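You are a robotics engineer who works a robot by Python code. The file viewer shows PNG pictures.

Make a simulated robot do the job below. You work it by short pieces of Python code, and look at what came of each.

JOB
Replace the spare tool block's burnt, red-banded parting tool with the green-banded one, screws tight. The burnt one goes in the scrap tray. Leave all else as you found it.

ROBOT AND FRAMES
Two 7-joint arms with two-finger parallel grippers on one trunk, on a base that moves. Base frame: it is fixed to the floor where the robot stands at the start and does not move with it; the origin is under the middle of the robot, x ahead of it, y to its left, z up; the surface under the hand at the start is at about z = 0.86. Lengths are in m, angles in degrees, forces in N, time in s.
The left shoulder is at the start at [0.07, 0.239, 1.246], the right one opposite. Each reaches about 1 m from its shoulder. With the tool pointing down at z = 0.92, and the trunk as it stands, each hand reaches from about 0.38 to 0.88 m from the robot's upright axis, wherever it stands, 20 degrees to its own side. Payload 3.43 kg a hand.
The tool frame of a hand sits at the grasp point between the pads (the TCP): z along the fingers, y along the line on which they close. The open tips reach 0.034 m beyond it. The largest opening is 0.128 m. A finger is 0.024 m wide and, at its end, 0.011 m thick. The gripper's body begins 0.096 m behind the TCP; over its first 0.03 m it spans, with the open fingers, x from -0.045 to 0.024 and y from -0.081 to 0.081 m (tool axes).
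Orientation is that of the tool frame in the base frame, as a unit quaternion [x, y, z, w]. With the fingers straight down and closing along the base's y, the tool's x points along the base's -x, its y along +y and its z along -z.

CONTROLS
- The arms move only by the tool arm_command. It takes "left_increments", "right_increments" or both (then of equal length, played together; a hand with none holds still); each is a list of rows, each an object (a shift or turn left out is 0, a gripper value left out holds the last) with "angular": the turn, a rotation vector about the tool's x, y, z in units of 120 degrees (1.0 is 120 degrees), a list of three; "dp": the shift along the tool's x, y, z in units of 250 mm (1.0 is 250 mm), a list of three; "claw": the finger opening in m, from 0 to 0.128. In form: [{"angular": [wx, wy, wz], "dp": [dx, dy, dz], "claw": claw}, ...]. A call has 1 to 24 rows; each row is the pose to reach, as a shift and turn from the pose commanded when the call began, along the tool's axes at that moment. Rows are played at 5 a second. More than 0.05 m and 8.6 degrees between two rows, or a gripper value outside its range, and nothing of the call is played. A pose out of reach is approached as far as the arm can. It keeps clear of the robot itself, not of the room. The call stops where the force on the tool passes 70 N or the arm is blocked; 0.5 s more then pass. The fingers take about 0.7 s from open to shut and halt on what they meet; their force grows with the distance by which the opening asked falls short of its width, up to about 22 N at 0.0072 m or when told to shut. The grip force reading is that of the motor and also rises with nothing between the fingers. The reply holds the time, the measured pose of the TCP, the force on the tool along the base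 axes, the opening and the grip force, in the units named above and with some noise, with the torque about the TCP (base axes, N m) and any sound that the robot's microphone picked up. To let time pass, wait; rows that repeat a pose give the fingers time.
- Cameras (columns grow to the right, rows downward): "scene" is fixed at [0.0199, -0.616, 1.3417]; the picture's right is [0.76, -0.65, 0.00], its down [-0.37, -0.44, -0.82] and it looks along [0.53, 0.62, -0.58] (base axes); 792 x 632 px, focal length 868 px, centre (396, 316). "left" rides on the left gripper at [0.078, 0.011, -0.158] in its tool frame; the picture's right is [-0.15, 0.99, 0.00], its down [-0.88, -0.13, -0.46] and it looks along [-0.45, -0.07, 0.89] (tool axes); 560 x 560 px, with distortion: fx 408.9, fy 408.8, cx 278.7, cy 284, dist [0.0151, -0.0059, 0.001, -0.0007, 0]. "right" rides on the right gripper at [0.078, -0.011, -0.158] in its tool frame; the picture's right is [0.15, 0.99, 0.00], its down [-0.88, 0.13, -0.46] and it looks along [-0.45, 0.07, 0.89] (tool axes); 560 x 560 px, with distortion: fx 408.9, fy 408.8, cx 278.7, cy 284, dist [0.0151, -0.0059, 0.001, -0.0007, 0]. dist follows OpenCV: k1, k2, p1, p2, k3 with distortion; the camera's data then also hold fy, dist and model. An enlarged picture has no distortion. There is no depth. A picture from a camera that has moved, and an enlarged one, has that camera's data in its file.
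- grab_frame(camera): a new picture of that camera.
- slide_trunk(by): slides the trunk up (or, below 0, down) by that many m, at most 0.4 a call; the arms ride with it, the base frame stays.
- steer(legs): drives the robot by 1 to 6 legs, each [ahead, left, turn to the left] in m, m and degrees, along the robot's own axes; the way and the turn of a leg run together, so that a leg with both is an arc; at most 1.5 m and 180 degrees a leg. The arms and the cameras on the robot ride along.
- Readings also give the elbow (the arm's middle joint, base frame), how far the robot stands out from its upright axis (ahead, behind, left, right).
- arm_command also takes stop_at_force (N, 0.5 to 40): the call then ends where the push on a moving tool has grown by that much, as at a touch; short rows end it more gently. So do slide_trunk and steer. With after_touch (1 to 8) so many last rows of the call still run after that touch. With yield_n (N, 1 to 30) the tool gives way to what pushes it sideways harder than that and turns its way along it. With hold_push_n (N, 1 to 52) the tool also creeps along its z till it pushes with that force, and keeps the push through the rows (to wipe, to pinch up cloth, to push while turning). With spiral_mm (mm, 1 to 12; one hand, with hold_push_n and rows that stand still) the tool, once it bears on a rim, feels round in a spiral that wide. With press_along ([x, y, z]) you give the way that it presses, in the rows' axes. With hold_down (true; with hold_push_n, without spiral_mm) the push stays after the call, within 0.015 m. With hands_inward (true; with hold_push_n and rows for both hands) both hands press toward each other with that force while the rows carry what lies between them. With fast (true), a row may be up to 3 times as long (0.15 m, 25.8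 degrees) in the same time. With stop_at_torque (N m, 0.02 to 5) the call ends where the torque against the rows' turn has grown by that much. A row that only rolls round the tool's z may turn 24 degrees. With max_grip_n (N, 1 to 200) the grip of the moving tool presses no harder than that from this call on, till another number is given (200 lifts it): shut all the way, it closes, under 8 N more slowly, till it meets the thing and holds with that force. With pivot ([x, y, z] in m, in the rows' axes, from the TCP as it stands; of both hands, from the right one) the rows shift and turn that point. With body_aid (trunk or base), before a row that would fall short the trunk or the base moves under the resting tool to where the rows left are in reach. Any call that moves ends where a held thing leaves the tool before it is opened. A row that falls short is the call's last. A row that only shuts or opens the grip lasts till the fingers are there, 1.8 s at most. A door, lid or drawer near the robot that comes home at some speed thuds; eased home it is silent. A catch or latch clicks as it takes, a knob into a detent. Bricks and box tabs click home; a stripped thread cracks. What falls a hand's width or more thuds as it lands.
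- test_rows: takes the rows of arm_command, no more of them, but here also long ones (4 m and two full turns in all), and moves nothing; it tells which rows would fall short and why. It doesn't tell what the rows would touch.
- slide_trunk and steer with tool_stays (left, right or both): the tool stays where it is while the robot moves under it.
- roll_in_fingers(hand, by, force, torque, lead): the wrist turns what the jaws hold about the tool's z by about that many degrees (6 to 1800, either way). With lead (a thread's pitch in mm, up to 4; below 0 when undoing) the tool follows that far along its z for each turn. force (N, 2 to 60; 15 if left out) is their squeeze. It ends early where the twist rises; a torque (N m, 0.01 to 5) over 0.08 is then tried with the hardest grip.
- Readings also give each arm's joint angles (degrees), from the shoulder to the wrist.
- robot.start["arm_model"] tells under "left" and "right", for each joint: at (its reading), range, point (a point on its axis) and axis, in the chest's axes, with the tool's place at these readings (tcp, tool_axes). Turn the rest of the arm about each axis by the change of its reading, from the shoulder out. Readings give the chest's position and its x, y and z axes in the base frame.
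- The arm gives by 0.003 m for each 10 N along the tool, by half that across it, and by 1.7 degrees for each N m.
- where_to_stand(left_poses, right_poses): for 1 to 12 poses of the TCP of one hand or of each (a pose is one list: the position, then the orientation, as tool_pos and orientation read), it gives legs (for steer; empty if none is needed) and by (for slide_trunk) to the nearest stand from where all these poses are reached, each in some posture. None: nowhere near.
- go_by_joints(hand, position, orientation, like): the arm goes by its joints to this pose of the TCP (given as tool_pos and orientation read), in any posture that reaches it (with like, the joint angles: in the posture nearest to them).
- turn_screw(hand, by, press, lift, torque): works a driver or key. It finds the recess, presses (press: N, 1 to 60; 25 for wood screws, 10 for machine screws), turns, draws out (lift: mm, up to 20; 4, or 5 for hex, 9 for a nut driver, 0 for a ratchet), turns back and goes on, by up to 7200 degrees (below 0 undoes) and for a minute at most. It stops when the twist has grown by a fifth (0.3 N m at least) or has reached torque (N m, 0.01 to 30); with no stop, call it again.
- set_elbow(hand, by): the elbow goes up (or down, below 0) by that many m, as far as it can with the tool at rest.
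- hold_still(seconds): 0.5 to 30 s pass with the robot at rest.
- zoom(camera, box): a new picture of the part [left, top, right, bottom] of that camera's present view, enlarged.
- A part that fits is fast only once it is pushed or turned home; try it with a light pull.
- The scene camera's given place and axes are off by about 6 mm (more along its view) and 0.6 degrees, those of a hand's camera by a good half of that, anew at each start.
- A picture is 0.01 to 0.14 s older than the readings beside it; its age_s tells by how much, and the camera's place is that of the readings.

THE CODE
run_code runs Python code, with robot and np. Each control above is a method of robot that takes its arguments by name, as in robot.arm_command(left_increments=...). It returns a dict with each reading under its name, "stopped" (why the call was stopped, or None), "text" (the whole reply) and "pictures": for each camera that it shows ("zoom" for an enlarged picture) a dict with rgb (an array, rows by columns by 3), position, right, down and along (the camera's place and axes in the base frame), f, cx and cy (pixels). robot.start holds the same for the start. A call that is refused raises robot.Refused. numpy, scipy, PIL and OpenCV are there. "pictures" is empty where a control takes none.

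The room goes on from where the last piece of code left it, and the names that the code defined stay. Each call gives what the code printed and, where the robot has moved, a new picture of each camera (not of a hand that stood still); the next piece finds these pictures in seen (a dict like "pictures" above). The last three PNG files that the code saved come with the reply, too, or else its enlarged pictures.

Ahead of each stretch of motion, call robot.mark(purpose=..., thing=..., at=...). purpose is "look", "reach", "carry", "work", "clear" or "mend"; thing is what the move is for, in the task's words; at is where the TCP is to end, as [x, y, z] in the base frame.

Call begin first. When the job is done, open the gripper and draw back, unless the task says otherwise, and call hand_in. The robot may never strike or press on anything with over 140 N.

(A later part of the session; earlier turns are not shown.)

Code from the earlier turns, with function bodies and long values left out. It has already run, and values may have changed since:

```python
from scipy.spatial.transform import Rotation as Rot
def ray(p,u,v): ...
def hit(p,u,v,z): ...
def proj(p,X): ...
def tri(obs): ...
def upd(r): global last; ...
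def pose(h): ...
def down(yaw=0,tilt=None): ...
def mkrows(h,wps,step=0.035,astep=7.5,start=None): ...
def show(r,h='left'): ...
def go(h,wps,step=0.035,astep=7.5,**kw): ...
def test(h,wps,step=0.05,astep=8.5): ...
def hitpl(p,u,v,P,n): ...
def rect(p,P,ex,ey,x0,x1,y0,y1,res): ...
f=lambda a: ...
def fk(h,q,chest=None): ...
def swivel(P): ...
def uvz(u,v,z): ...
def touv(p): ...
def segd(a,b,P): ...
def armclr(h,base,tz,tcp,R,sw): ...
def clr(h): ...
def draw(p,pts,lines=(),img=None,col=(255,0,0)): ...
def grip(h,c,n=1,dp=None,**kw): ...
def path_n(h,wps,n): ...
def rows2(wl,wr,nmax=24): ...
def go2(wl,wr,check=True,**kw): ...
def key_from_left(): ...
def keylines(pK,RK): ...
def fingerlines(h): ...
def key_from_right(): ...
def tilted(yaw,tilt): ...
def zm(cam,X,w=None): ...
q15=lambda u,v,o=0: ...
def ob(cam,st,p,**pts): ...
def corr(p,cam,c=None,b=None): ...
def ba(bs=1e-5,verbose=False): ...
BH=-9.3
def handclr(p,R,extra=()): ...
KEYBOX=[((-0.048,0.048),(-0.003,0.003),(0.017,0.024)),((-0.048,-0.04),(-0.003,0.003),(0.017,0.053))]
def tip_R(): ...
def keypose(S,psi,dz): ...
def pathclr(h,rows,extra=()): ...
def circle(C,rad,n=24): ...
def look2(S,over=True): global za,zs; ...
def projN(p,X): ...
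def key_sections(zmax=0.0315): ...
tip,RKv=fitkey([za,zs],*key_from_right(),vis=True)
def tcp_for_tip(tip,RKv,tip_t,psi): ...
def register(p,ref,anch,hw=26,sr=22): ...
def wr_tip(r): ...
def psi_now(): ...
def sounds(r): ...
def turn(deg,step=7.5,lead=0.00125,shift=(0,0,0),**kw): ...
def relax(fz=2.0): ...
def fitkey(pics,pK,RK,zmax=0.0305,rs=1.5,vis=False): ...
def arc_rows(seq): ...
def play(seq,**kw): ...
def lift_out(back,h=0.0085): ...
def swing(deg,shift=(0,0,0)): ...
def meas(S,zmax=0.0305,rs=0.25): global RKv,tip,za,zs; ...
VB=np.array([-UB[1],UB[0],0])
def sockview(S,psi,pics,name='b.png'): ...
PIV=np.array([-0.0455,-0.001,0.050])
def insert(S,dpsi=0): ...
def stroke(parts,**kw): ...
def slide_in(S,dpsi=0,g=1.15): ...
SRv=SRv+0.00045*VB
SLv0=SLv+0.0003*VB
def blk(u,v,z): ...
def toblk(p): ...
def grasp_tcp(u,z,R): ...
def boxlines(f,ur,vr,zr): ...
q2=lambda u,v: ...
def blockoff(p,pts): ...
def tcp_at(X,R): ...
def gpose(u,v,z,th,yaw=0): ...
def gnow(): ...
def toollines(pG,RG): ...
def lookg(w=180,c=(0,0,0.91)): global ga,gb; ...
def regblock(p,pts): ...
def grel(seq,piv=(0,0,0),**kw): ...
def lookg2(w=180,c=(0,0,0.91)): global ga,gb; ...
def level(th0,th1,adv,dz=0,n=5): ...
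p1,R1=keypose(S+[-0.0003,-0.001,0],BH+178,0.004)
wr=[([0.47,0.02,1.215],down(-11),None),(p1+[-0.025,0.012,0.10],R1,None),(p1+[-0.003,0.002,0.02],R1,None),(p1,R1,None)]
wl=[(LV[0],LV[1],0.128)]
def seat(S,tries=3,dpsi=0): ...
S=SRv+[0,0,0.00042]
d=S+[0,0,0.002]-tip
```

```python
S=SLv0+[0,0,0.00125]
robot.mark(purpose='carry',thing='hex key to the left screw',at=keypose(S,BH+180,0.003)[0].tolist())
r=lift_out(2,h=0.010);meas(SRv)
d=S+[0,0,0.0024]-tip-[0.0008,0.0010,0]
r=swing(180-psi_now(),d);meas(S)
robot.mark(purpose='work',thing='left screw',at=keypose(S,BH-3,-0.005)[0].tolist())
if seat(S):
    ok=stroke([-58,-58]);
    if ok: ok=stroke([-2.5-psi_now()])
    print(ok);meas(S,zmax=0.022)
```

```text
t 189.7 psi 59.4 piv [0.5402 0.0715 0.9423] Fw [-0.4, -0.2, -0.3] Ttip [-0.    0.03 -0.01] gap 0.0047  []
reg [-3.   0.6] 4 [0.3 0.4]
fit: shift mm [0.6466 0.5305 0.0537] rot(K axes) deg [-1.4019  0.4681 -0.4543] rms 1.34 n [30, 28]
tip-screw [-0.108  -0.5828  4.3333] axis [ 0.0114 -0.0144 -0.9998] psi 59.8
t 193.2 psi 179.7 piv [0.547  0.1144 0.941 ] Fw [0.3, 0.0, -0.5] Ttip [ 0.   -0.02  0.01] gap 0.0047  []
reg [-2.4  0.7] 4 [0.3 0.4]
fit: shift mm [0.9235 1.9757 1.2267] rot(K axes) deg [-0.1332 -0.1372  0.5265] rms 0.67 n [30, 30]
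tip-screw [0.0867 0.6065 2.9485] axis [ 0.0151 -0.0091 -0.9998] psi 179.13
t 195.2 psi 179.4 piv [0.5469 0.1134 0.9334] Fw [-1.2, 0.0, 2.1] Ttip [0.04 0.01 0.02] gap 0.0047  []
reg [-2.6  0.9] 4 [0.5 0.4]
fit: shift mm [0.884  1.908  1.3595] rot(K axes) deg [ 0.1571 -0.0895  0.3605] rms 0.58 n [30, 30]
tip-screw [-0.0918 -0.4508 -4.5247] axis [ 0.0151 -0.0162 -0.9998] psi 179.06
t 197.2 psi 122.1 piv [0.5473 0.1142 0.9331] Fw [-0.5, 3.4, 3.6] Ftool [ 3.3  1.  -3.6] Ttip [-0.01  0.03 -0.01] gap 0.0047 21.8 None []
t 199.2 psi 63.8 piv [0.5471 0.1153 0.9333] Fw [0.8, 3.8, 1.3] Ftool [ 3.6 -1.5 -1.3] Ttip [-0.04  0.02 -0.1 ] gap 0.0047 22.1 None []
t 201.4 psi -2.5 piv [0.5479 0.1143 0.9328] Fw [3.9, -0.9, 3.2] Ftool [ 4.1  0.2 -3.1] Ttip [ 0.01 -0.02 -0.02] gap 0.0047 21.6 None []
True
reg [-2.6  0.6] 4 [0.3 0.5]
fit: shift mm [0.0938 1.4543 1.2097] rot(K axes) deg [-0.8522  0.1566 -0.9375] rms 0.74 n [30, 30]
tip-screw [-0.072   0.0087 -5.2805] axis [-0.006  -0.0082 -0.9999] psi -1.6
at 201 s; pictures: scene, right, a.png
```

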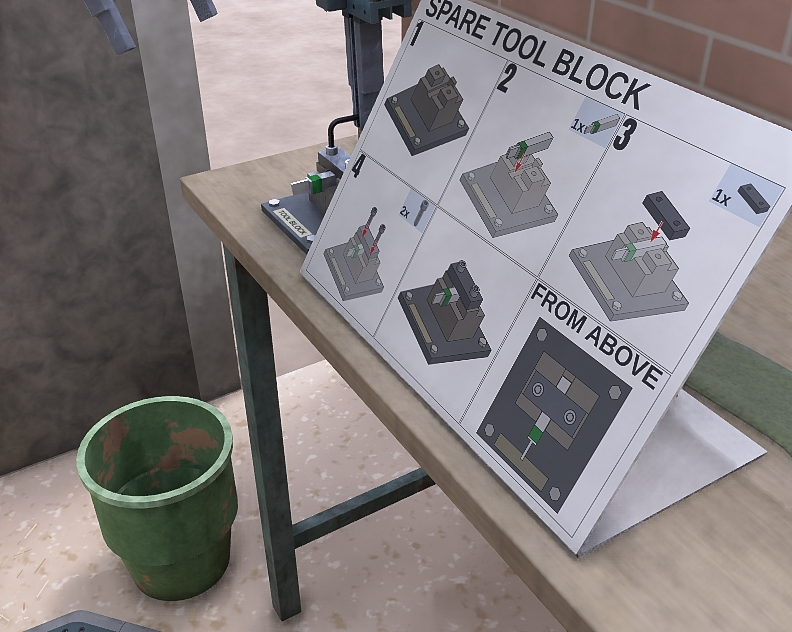

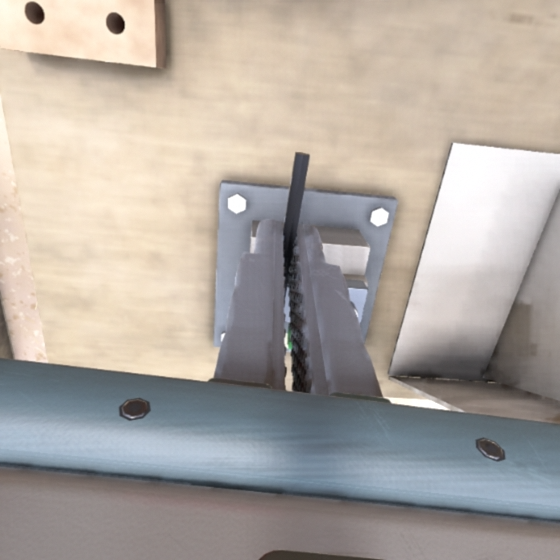

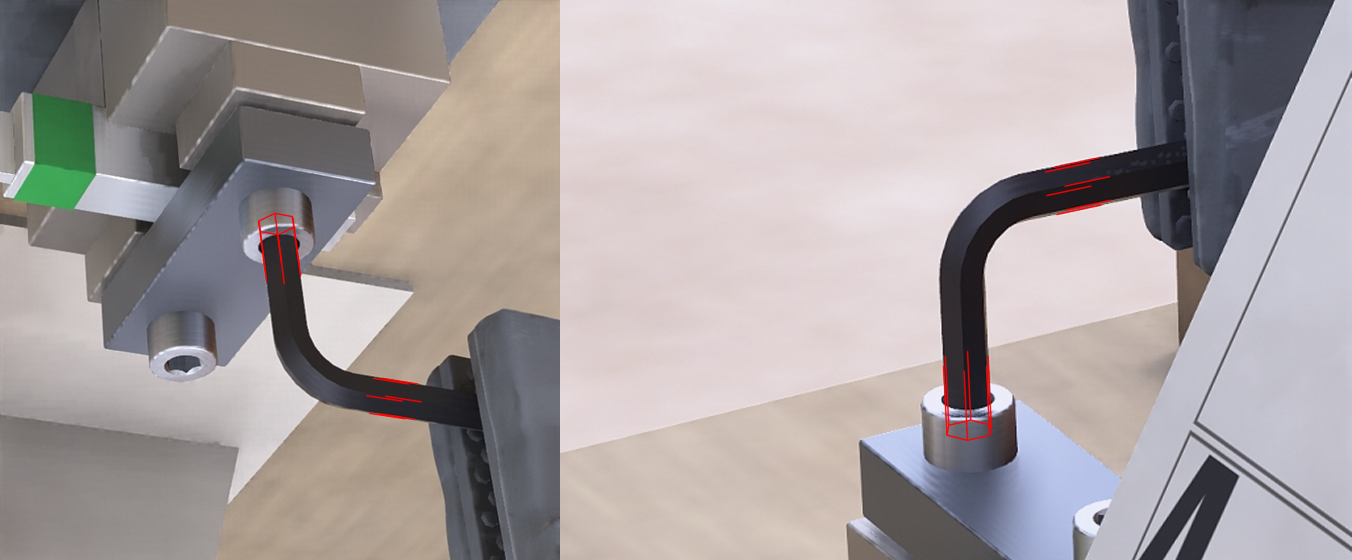

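```python
S=SLv0+[0,0,0.00063]
r=lift_out(2,h=0.0078);meas(S)
d=S+[0,0,0.002]-tip-[0.0008,0.0008,0]
r=swing(180.3-psi_now(),d);meas(S)
if seat(S):
    ok=stroke([-50,-50,-50])
    while ok and psi_now()>-8:
        r=turn(-10 if psi_now()>15 else -5,step=3.4,shift=relax());ok=abs(wr_tip(r)[2])<0.25 and not r['stopped']
    print(ok,handclr(*pose('right')));meas(S,zmax=0.022)
```

```text
t 202.6 psi -0.8 piv [0.5471 0.1167 0.939 ] Fw [-0.2, 0.0, 0.1] Ttip [ 0.01 -0.01  0.01] gap 0.0047  []
reg [-2.7  0.1] 4 [0.3 0.4]
fit: shift mm [-0.7207  0.6699  1.5139] rot(K axes) deg [-1.0711  0.105  -0.7781] rms 0.78 n [30, 30]
tip-screw [-1.6505  1.5836  1.8678] axis [-0.0079 -0.0122 -0.9999] psi -0.02
t 207.6 psi 180.5 piv [0.5477 0.1118 0.9401] Fw [-0.4, -0.6, 0.6] Ttip [-0.03  0.   -0.05] gap 0.0047  []
reg [-2.6  0.5] 4 [0.3 0.4]
fit: shift mm [2.054  2.4479 0.9436] rot(K axes) deg [ 0.0828 -0.1635  0.74  ] rms 0.7 n [30, 30]
tip-screw [ 1.8457 -1.5371  2.426 ] axis [ 0.006  -0.0039 -1.    ] psi 179.72
t 208.4 psi 180.5 piv [0.548  0.1139 0.9392] Fw [0.3, 0.4, -0.1] Ttip [0.   0.   0.01] gap 0.0047  []
reg [-2.7  0.4] 4 [0.9 0.5]
fit: shift mm [-0.184   1.5384  0.8033] rot(K axes) deg [ 0.134  -0.189   0.8159] rms 0.73 n [30, 30]
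tip-screw [-0.0922 -0.3466  1.3856] axis [ 0.0063 -0.0049 -1.    ] psi 179.65
t 210.5 psi 180.4 piv [0.547  0.1141 0.9341] Fw [0.2, -0.9, 1.8] Ttip [ 0.05 -0.03 -0.03] gap 0.0047  []
reg [-2.9  0.6] 4 [0.5 0.4]
fit: shift mm [0.6323 1.4472 0.1672] rot(K axes) deg [ 0.5366 -0.1097  1.1827] rms 0.89 n [30, 30]
tip-screw [-0.1922 -0.2575 -4.3787] axis [ 0.0095 -0.0141 -0.9999] psi 179.16
t 212.5 psi 130.9 piv [0.5474 0.1137 0.932 ] Fw [-0.2, 1.1, 2.3] Ftool [ 1.1  0.5 -2.3] Ttip [ 0.01 -0.04 -0.04] gap 0.0047 21.7 None []
t 214.4 psi 80.9 piv [0.5472 0.1159 0.9317] Fw [0.8, 1.1, 2.3] Ftool [ 1.3  0.5 -2.3] Ttip [ 0.01  0.01 -0.06] gap 0.0047 21.6 None []
t 216.4 psi 30.8 piv [0.5478 0.1143 0.9323] Fw [3.9, 1.5, 2.0] Ftool [ 4.2  0.1 -1.9] Ttip [ 0.03 -0.03 -0.11] gap 0.0047 22.2 None []
t 217.8 psi 20.6 piv [0.5489 0.1151 0.933 ] Fw [5.2, 0.7, 2.1] Ftool [ 5.3  0.4 -1.9] Ttip [ 0.04 -0.05 -0.03] gap 0.0047 22.0 None []
t 218.8 psi 11.0 piv [0.5489 0.1136 0.9325] Fw [2.9, 0.2, 1.0] Ftool [ 2.9 -0.1 -0.9] Ttip [ 0.05 -0.02 -0.09] gap 0.0047 21.7 None []
t 219.7 psi 6.0 piv [0.549  0.1143 0.932 ] Fw [0.8, -1.6, 0.9] Ftool [ 0.9  1.6 -0.8] Ttip [ 0.08  0.05 -0.03] gap 0.0047 21.7 None []
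t 220.5 psi 1.2 piv [0.549  0.1149 0.9326] Fw [2.2, 0.0, 3.5] Ftool [ 2.3 -0.2 -3.5] Ttip [-0.01  0.05 -0.11] gap 0.0047 21.7 None []
t 221.4 psi -3.9 piv [0.5485 0.1144 0.9325] Fw [1.4, -0.1, 3.2] Ftool [ 1.5 -0.1 -3.2] Ttip [ 0.02  0.09 -0.17] gap 0.0047 22.2 None []
t 222.2 psi -8.6 piv [0.5493 0.1155 0.9319] Fw [0.1, -0.9, 0.9] Ftool [ 0.4  0.9 -0.9] Ttip [ 0.08  0.07 -0.1 ] gap 0.0047 22.4 None []
True [0.0253 0.0204 0.0604 0.0816 0.0705]
reg [-2.9 -0.1] 4 [0.2 0.6]
fit: shift mm [-1.2657  0.2569  1.5963] rot(K axes) deg [-0.3503  0.1321 -1.2316] rms 0.88 n [30, 30]
tip-screw [-0.0584 -0.0577 -5.2039] axis [-0.0022 -0.0089 -1.    ] psi -7.42
at 222 s; pictures: scene, right, a.png
```

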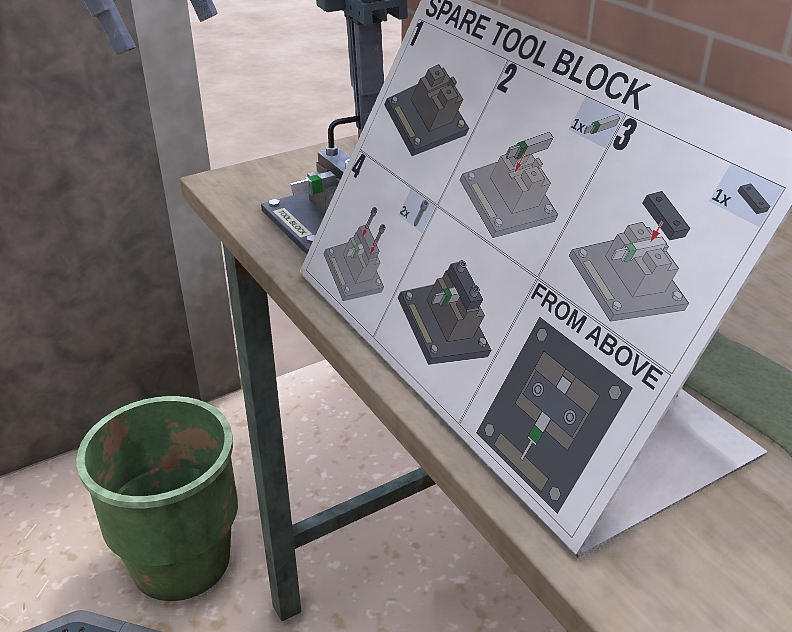

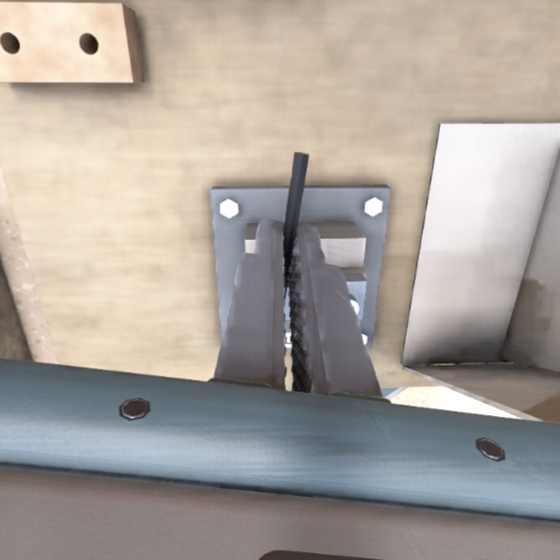

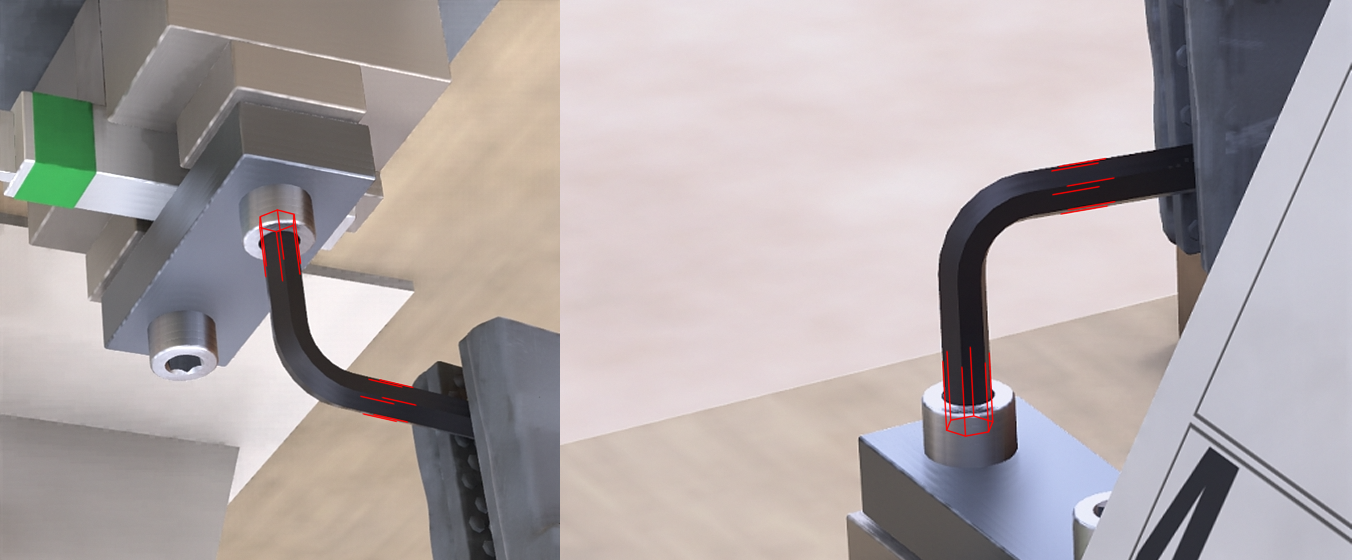

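```python
for k in range(4):
    p,R=pose('right');D=Rot.from_euler('z',-5,degrees=True);c=p+R.apply(PIV)
    cl=handclr(c+D.apply(p-c),D*R)
    if cl.min()<0.008: print('clearance',cl);break
    r=turn(-5,step=2.5,shift=relax())
    if abs(wr_tip(r)[2])>0.35 or r['stopped'] or sounds(r): break
print(handclr(*pose('right')));print(r['text'])
```

```text
t 223.1 psi -13.7 piv [0.5485 0.1129 0.9318] Fw [0.3, -0.2, 2.4] Ftool [ 0.4  0.2 -2.4] Ttip [-0.02  0.08 -0.17] gap 0.0047 21.8 None []
clearance [0.0121 0.0057 0.0438 0.0696 0.0582]
[0.0167 0.0107 0.0507 0.0743 0.063 ]
time_s: 223.1
left_tool_pos: [0.4697, 0.3258, 1.0591]
left_orientation: [0.56, 0.8, -0.124, 0.178]
left_wrist_force: [-0.1, -0.8, 0.6]
left_wrist_torque: [-0.02, 0.01, 0.01]
left_finger_gap: 0.1282
left_gripper_force: 0.0
left_joint angles: [66.5, 90.5, -89.0, 138.9, 76.2, -50.4, -8.5]
left_elbow: [0.2558, 0.6931, 1.3707]
right_tool_pos: [0.5896, 0.0965, 0.9829]
right_orientation: [0.98, -0.2, 0.008, 0.022]
right_wrist_force: [0.3, -0.2, 2.4]
right_wrist_torque: [-0.02, 0.03, 0.18]
right_finger_gap: 0.0047
right_gripper_force: 21.8
right_joint angles: [74.4, -6.1, -94.5, 76.5, -105.9, 86.0, 94.9]
right_elbow: [0.4474, -0.1947, 1.2667]
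right joints allow a turn about the tool's z of: [80.0, -260.0]
trunk travel left (down, up): [-0.862, 0.078]
robot x, y, heading: [0.018, 0.0609, -12.3]
stands out: [0.647, 0.299, 0.745, 0.302]
chest position: [0.0215, 0.0622, 1.3815]
chest axes: [[0.9767, -0.2147, -0.003], [0.2147, 0.9767, -0.0025], [0.0034, 0.0018, 1.0]]
stops so far: 1
at 223 s; pictures: scene, right
```

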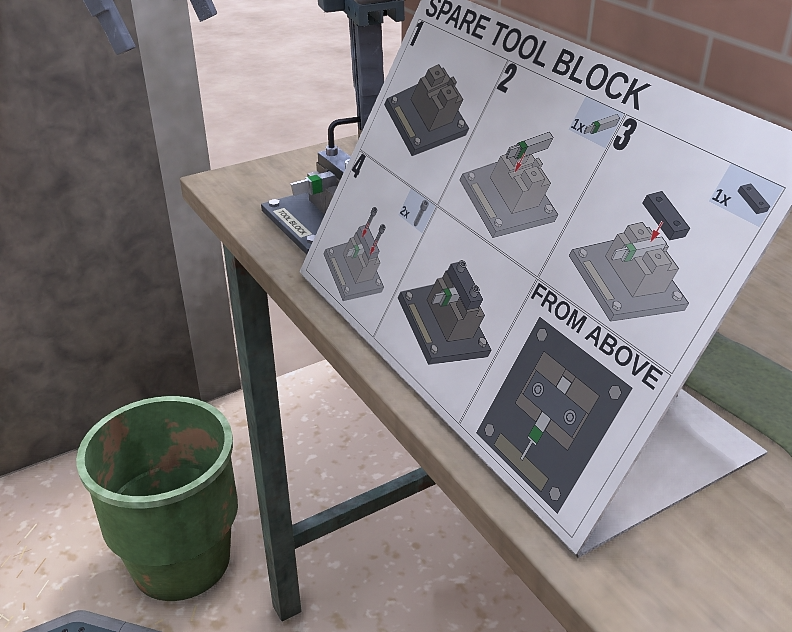

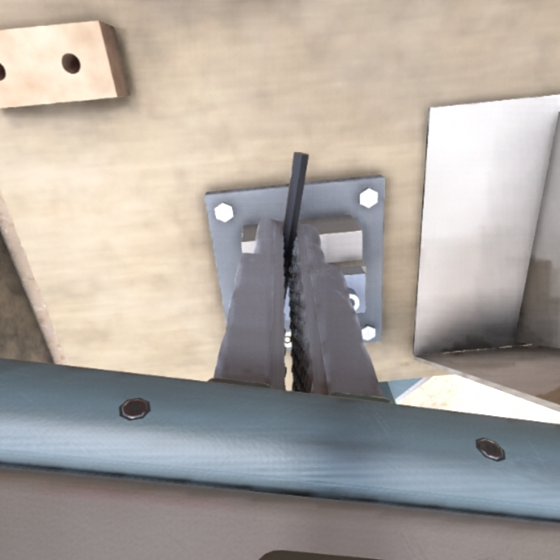

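```python
S=SRv.copy();SL_psi=-11.0
robot.mark(purpose='carry',thing='hex key to the right screw',at=keypose(S,BH+180,0.003)[0].tolist())
r=lift_out(2.5,h=0.0085);meas(SLv0);sockview(SLv0,SL_psi,[za,zs],'c.png')
d=S+[0,0,0.002]-tip-[0.0012,0.0003,0];A=180.3-psi_now();n=24
seq=[(A*i/n,d*np.clip((i/n-0.35)/0.6,0,1)) for i in range(1,n+1)]
print(pathclr('right',arc_rows(seq),KEYBOX))
r=play(seq);meas(S);sockview(S,0,[za,zs])
```

```text
t 224.2 psi -11.8 piv [0.5495 0.1143 0.9408] Fw [0.4, 0.4, -0.6] Ttip [-0.03 -0.   -0.03] gap 0.0047  []
reg [-2.8  0.1] 4 [0.3 0.6]
fit: shift mm [-1.8099  2.5401  0.8612] rot(K axes) deg [-0.8903  0.2554 -0.87  ] rms 0.73 n [30, 30]
tip-screw [-0.3257  1.0991  3.6564] axis [-0.0055 -0.0116 -0.9999] psi -10.92
[0.0232 0.0286 0.0314 0.032  0.0305 0.0314 0.0366 0.0433 0.0499 0.057  0.0647 0.0709 0.0752 0.0755 0.0735 0.0698 0.0645 0.0583 0.0513 0.0439 0.0364
 0.0291 0.0216 0.0143]
t 229.6 psi 180.1 piv [0.5395 0.0697 0.9366] Fw [-0.8, -0.3, -0.6] Ttip [-0.03 -0.07 -0.04] gap 0.0047  []
reg [-2.6  0.4] 4 [1.2 0.5]
fit: shift mm [1.2659 1.6391 2.2671] rot(K axes) deg [ 0.3504 -0.2081  1.4654] rms 1.09 n [30, 25]
tip-screw [-0.0187 -1.1634  0.8696] axis [ 0.0093 -0.0151 -0.9998] psi 178.66
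at 230 s; pictures: scene, right, c.png, a.png, b.png
```

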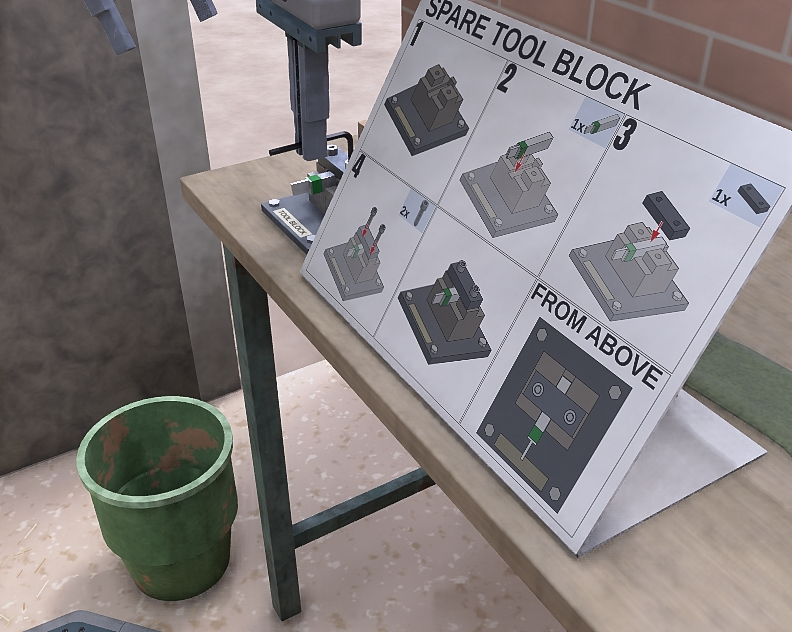

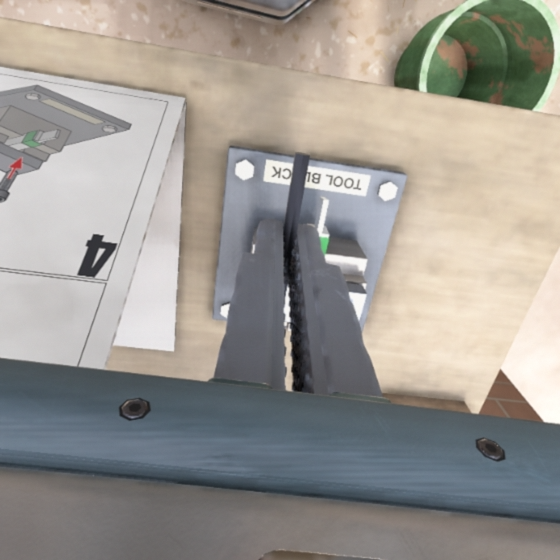

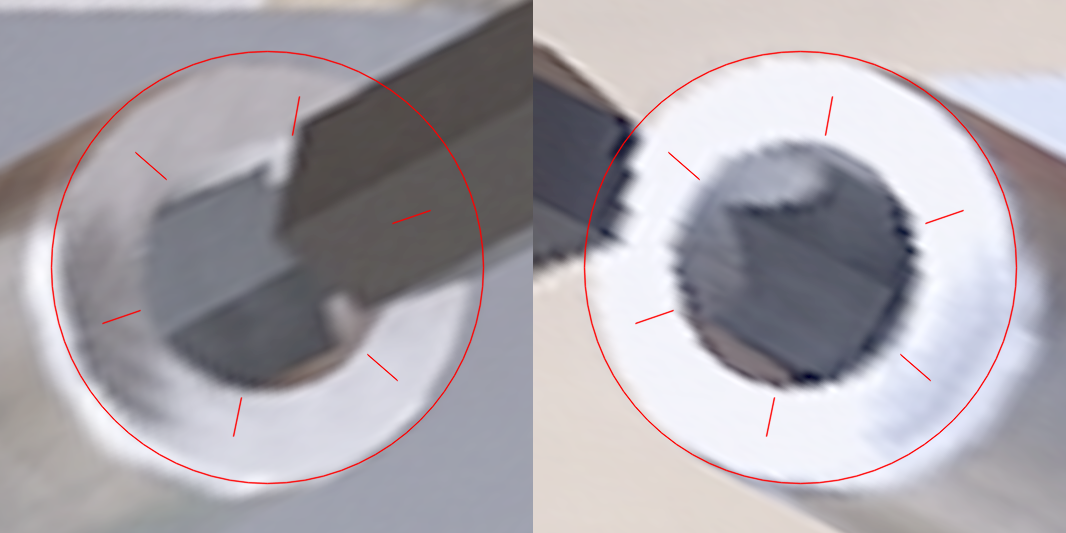

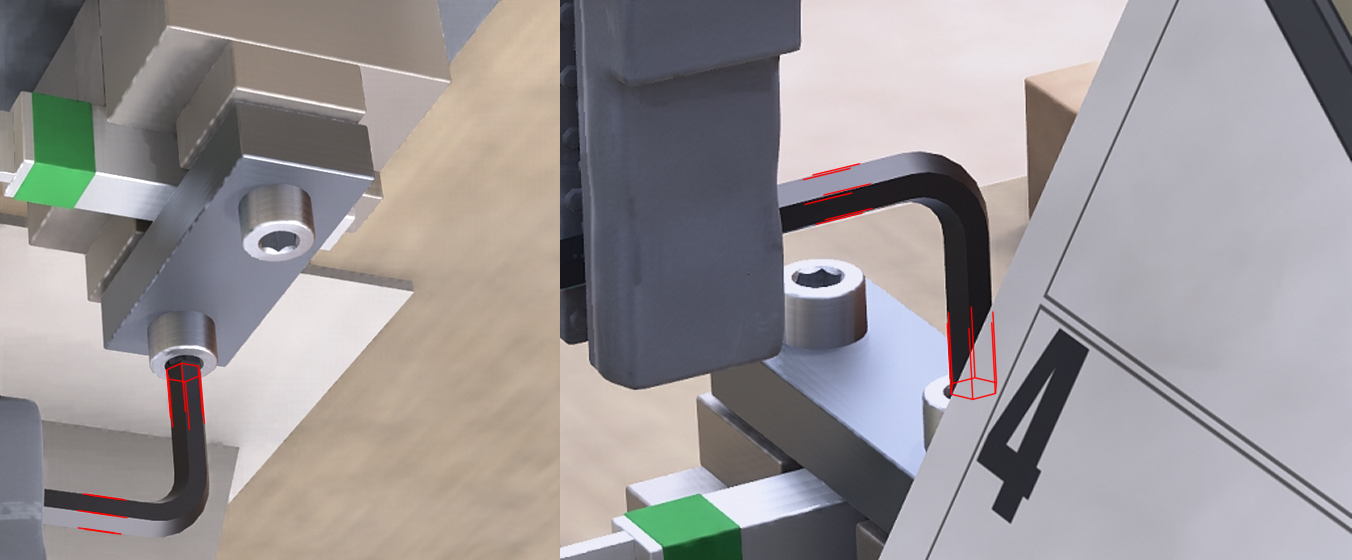

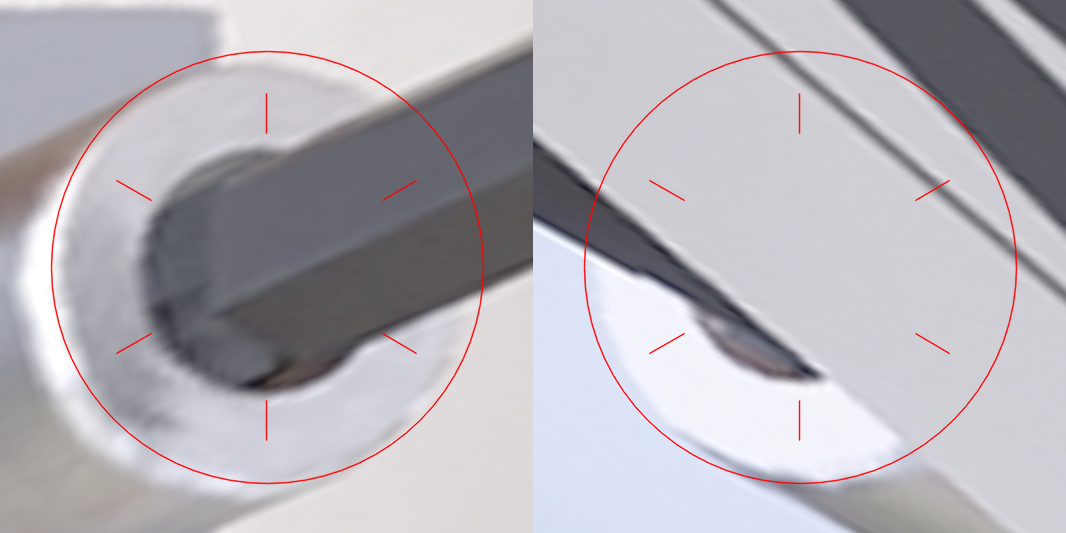

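```python
robot.mark(purpose='work',thing='right screw',at=keypose(S,BH+140,-0.005)[0].tolist())
S=SRv-0.0002*VB
if seat(S):
    for k in range(6):
        r=turn(-8,step=2.7,shift=relax(),stop_at_torque=0.35)
        if abs(wr_tip(r)[2])>0.32 or r['stopped'] or sounds(r): break
    meas(S,zmax=0.022)
```

```text
t 231.8 psi 180.1 piv [0.5411 0.0721 0.9373] Fw [-0.5, -0.3, -0.3] Ttip [ 0.03 -0.06 -0.01] gap 0.0047 stopped in row 8 (right hand): the force on the tool changed by as much as was asked; the  []
reg [-2.7  1.1] 4 [0.9 0.5]
fit: shift mm [ 1.4398 -0.4853  0.9865] rot(K axes) deg [ 1.1546 -0.2367  1.2822] rms 1.4 n [30, 28]
tip-screw [ 1.7838 -0.7205  0.2642] axis [ 0.0132 -0.0314 -0.9994] psi 178.84
t 233.9 psi 179.9 piv [0.5412 0.0713 0.9323] Fw [1.7, -1.0, 1.4] Ttip [ 0.03 -0.03  0.02] gap 0.0047  []
reg [-3.  1.] 4 [0.7 0.6]
fit: shift mm [-0.5065  0.4382  1.1807] rot(K axes) deg [ 1.5477 -0.2865  0.9774] rms 1.68 n [30, 27]
tip-screw [-0.0856 -0.5801 -4.5509] axis [ 0.0129 -0.0364 -0.9993] psi 178.91
t 235.0 psi 172.7 piv [0.5404 0.0707 0.9332] Fw [1.3, -2.3, 3.3] Ftool [-1.9 -1.7 -3.4] Ttip [-0.03  0.12 -0.2 ] gap 0.0047 22.0 None []
t 236.1 psi 164.7 piv [0.5399 0.0707 0.9325] Fw [0.2, -1.4, 2.5] Ftool [-0.7 -1.1 -2.5] Ttip [-0.07  0.1  -0.19] gap 0.0047 22.2 None []
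t 237.5 psi 156.7 piv [0.5399 0.0706 0.9325] Fw [1.4, -2.3, 2.1] Ftool [-2.4 -1.1 -2.2] Ttip [-0.04  0.22 -0.28] gap 0.0047 22.4 None []
t 238.5 psi 149.0 piv [0.5394 0.072  0.9324] Fw [0.7, -1.1, 2.5] Ftool [-1.2 -0.3 -2.5] Ttip [-0.02  0.22 -0.3 ] gap 0.0048 22.3 None []
t 239.7 psi 140.9 piv [0.5389 0.0702 0.9317] Fw [1.3, -0.9, 3.4] Ftool [-1.5  0.5 -3.4] Ttip [-0.    0.24 -0.32] gap 0.0048 21.8 None []
reg [-3.   0.6] 4 [0.6 0.5]
fit: shift mm [1.8442 2.0569 1.689 ] rot(K axes) deg [-0.1027 -0.1736  0.0365] rms 1.61 n [26, 25]
tip-screw [-0.0032 -0.133  -4.6585] axis [-0.0023 -0.0094 -1.    ] psi 140.86
at 240 s; pictures: scene, right, a.png
```

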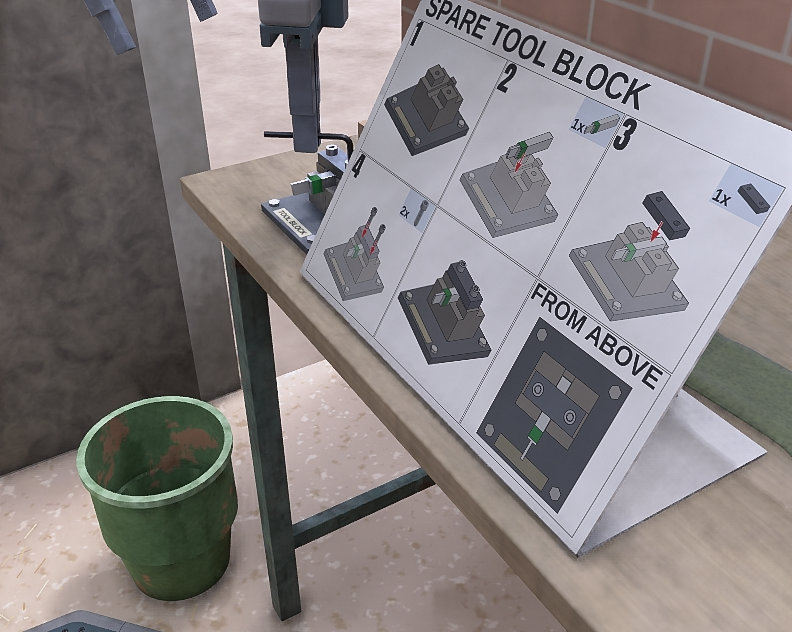

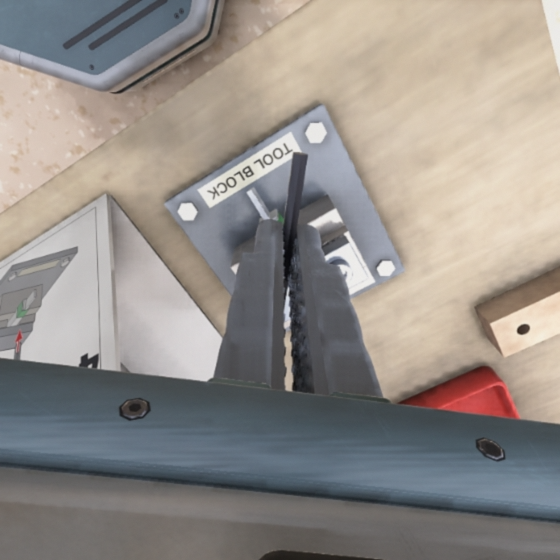

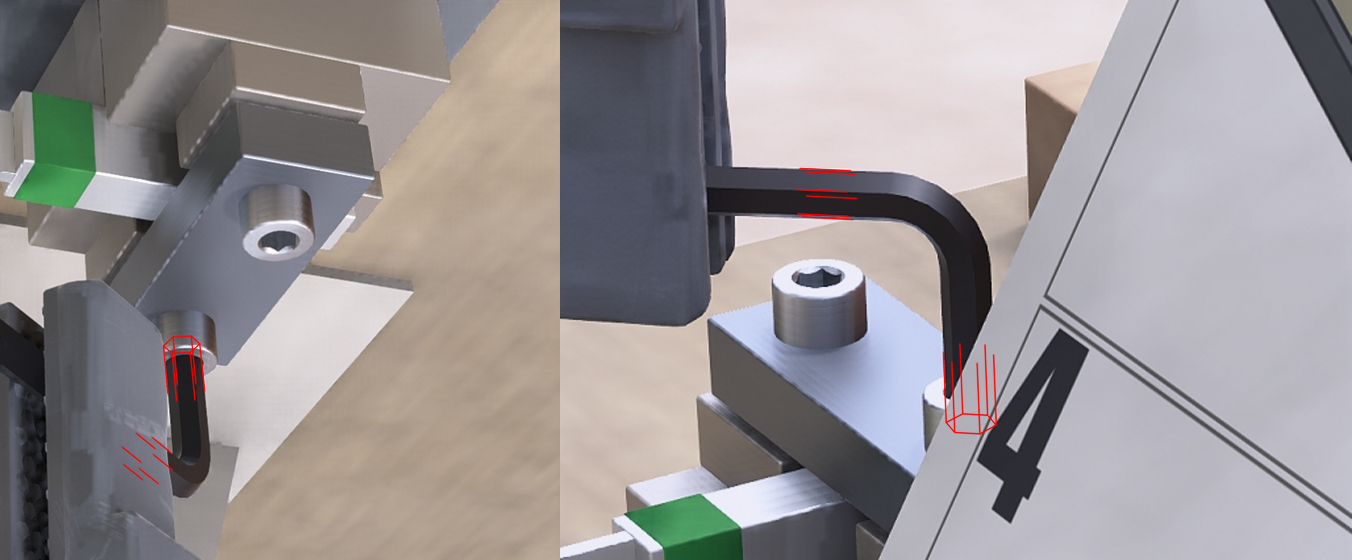

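```python
robot.mark(purpose='work',thing='right screw',at=keypose(S,BH+95,-0.005)[0].tolist())
for k in range(6):
    r=turn(-10,step=3.4,shift=relax(),stop_at_torque=0.3,lead=0.0008)
    if abs(wr_tip(r)[2])>0.54 or r['stopped'] or sounds(r) or r['right_finger_gap']>0.0056: break
meas(S,zmax=0.022)
```

```text
t 240.9 psi 130.9 piv [0.5393 0.0701 0.9318] Fw [-0.7, -1.8, 1.4] Ftool [-1.1 -1.5 -1.5] Ttip [-0.03  0.31 -0.45] gap 0.0053 22.2 None []
t 241.9 psi 121.2 piv [0.5386 0.0706 0.9323] Fw [-4.1, 0.3, 3.6] Ftool [ 1.9 -3.6 -3.7] Ttip [-0.08  0.32 -0.62] gap 0.0055 22.1 None []
reg [-3.   0.6] 4 [0.5 0.4]
fit: shift mm [-4.3274 -7.3875  6.3143] rot(K axes) deg [-1.1047 -0.1175 -1.2671] rms 3.14 n [15, 25]
tip-screw [-6.5494 -9.1528  0.5947] axis [ 0.0127 -0.0002 -0.9999] psi 122.43
at 242 s; pictures: scene, right, a.png
```

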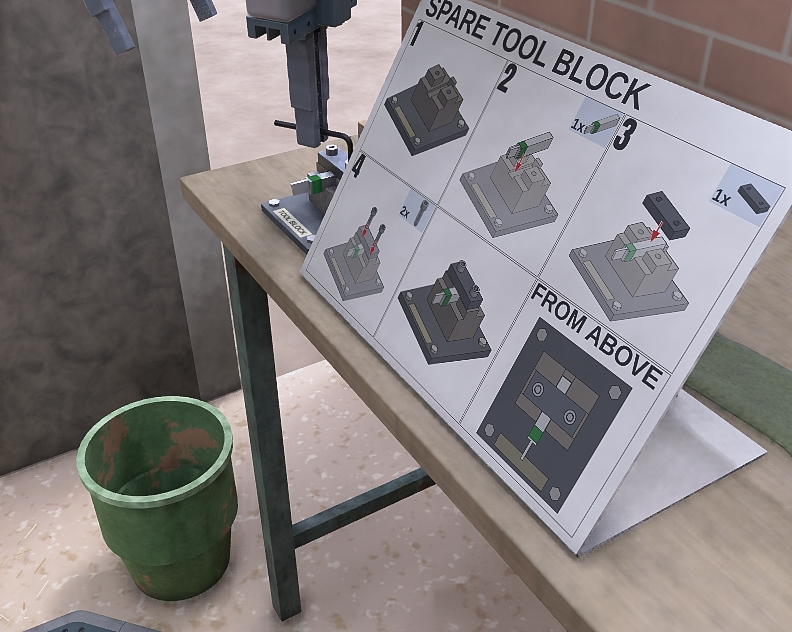

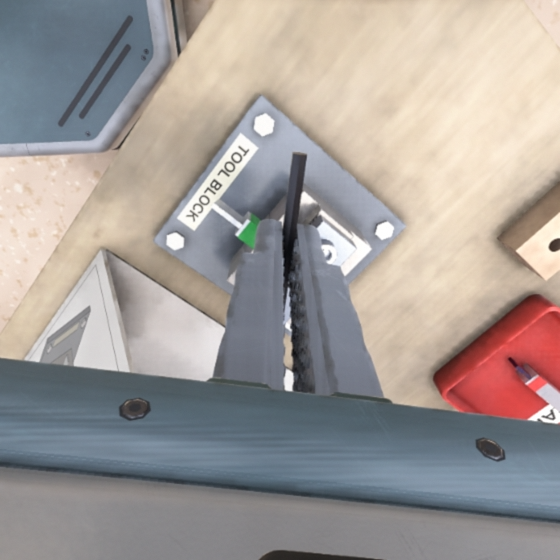

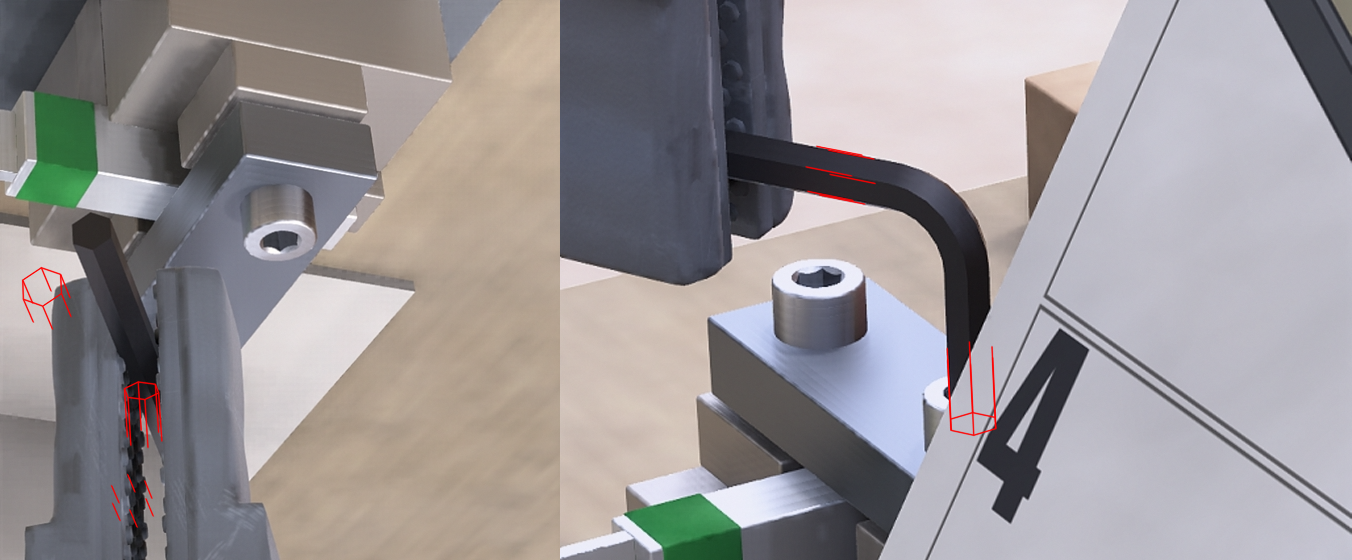

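```python
S=SLv0.copy()
robot.mark(purpose='carry',thing='hex key to the left screw',at=keypose(S,BH+169,0.003)[0].tolist())
r=play([(2.5,[0,0,0.0002]),(4.5,[0,0,0.0005]),(4.5,[0,0,0.002]),(4.5,[0,0,0.004]),(4.5,[0,0,0.007]),(4.5,[0,0,0.0095])],stop_at_force=9)
assert not r['stopped']
pK,RK=key_from_right();tk=pK+RK.apply([0,0,0.0324])+[0.0008,0.0015,0.001]
d=S+[0,0,0.0025]-tk;print(d)
r=swing(170-psi_now(),d);meas(S,rs=0.6);sockview(S,-11,[za,zs])
```

```text
t 243.6 psi 124.9 piv [0.5393 0.0691 0.9404] Fw [0.1, -0.1, -0.9] Ttip [-0.01 -0.01 -0.01] gap 0.0049  []
[ 0.0078  0.0452 -0.0009]
t 245.4 psi 169.7 piv [0.5484 0.1149 0.9406] Fw [0.4, -0.8, -0.6] Ttip [-0.03  0.01 -0.07] gap 0.0049  []
reg [-3.  1.] 4 [0.5 0.4]
fit: shift mm [-0.0173  2.6451  0.7538] rot(K axes) deg [-0.5052  0.2596  0.8622] rms 0.52 n [30, 30]
tip-screw [0.4962 1.7029 3.3597] axis [ 0.0056  0.0052 -1.    ] psi 168.85
at 245 s; pictures: scene, right, a.png, b.png
```

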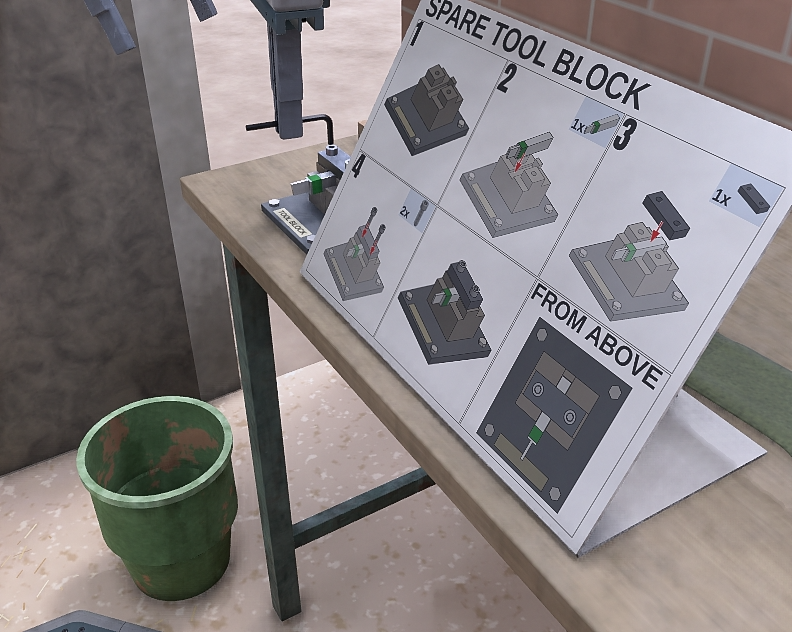

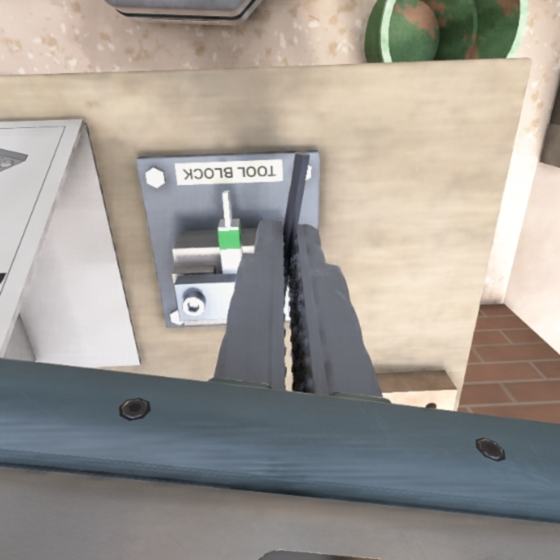

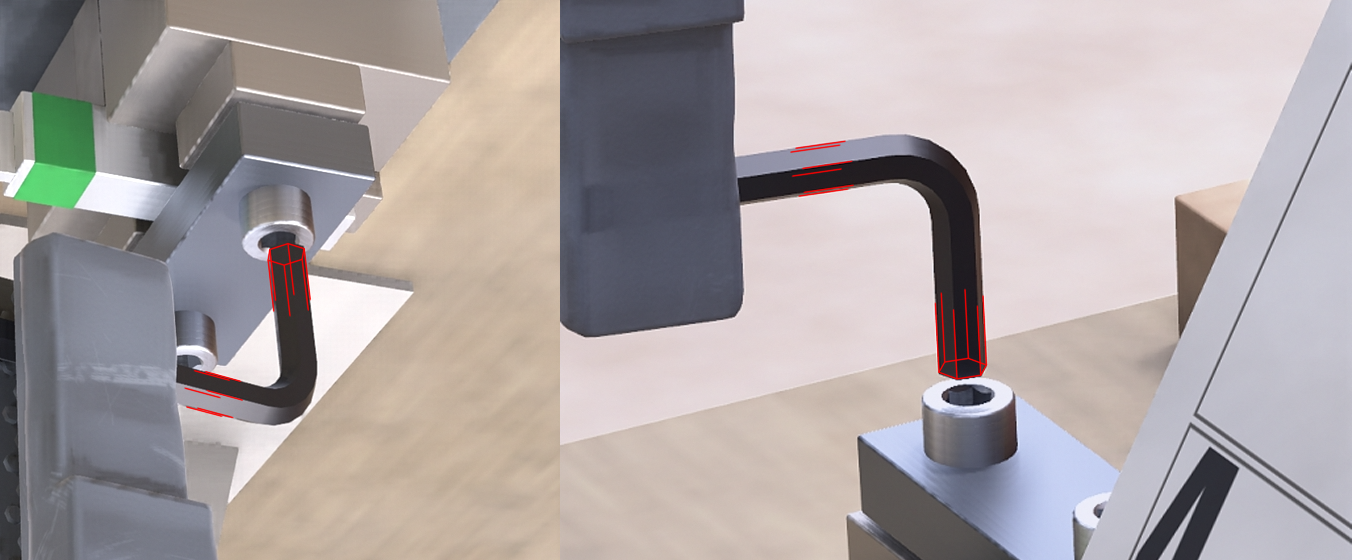

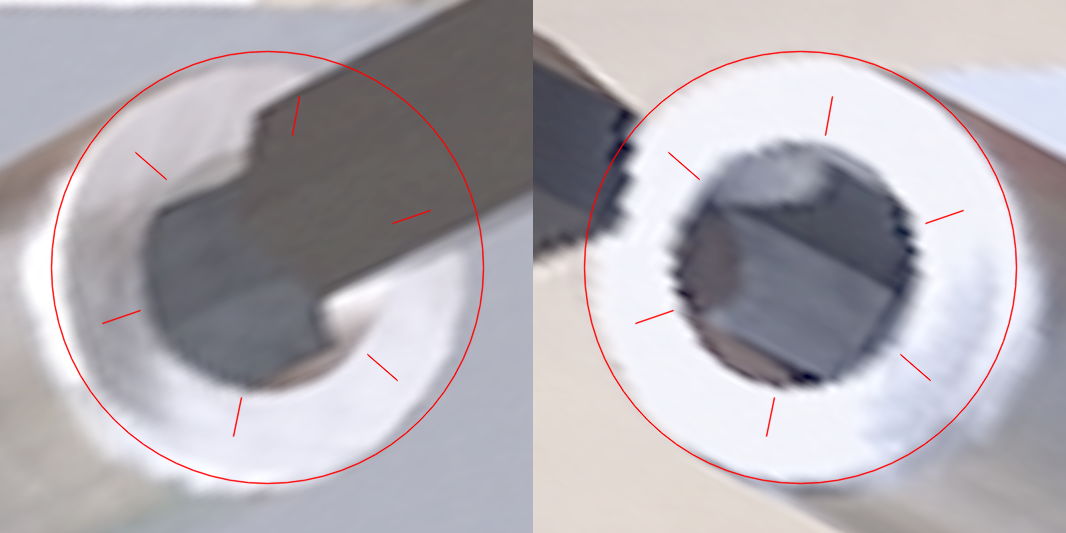

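```python
robot.mark(purpose='work',thing='left screw',at=keypose(S,BH+130,-0.005)[0].tolist())
if seat(S):
    for k in range(9):
        r=turn(-8,step=2.7,shift=relax(),stop_at_torque=0.65 if k==0 else 0.3,lead=0.0008)
        if abs(wr_tip(r)[2])>0.62 or r['stopped'] or sounds(r) or r['right_finger_gap']>0.006: break
    meas(S,zmax=0.022)
```

```text
t 246.1 psi 169.6 piv [0.5466 0.1137 0.9397] Fw [-0.5, 0.2, -0.7] Ttip [ 0.01 -0.03  0.02] gap 0.0049  []
reg [-2.9  0.8] 4 [0.4 0.4]
fit: shift mm [ 0.8448  1.805  -0.3472] rot(K axes) deg [-0.1022  0.2113  0.2   ] rms 0.95 n [30, 30]
tip-screw [-0.3716 -0.3215  1.3572] axis [ 0.0039 -0.0017 -1.    ] psi 169.4
t 248.2 psi 170.1 piv [0.548  0.115  0.9329] Fw [-0.6, -1.6, 1.3] Ttip [ 0.02 -0.01 -0.05] gap 0.0049  []
reg [-2.9  0.5] 4 [0.3 0.3]
fit: shift mm [-0.2768  0.4947  0.7607] rot(K axes) deg [0.308  0.0667 0.6289] rms 1.01 n [29, 30]
tip-screw [-0.1034 -0.2644 -4.3896] axis [ 0.0015 -0.0129 -0.9999] psi 169.44
t 249.2 psi 162.5 piv [0.5472 0.1151 0.9329] Fw [-0.5, -2.5, 4.1] Ftool [-0.6 -2.3 -4.2] Ttip [-0.09  0.12 -0.32] gap 0.0049 21.3 None []
t 250.2 psi 154.9 piv [0.5468 0.115  0.932 ] Fw [1.1, -1.5, 2.7] Ftool [-1.7 -0.5 -2.8] Ttip [-0.    0.16 -0.4 ] gap 0.005 21.6 None []
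t 251.2 psi 146.7 piv [0.5465 0.1141 0.9336] Fw [-2.9, -0.6, 3.1] Ftool [ 1.8 -2.3 -3.2] Ttip [-0.06  0.08 -0.45] gap 0.005 21.9 None []
t 252.2 psi 138.9 piv [0.5465 0.1136 0.9332] Fw [-0.9, -1.1, 4.8] Ftool [-0.2 -1.2 -4.8] Ttip [ 0.01  0.27 -0.42] gap 0.0051 21.4 None []
t 253.3 psi 131.0 piv [0.5466 0.1139 0.9315] Fw [-2.7, -1.0, -0.3] Ftool [ 0.6 -2.8  0.2] Ttip [-0.05 -0.06 -0.66] gap 0.0056 22.1 None []
reg [-3.   1.1] 4 [0.3 0.4]
fit: shift mm [-0.858  -1.0265  3.1456] rot(K axes) deg [-0.0017 -0.1433 -0.1265] rms 0.48 n [0, 30]
tip-screw [-2.1076 -3.0106 -3.3443] axis [-0.0032 -0.0066 -1.    ] psi 131.12
at 253 s; pictures: scene, right, a.png
```

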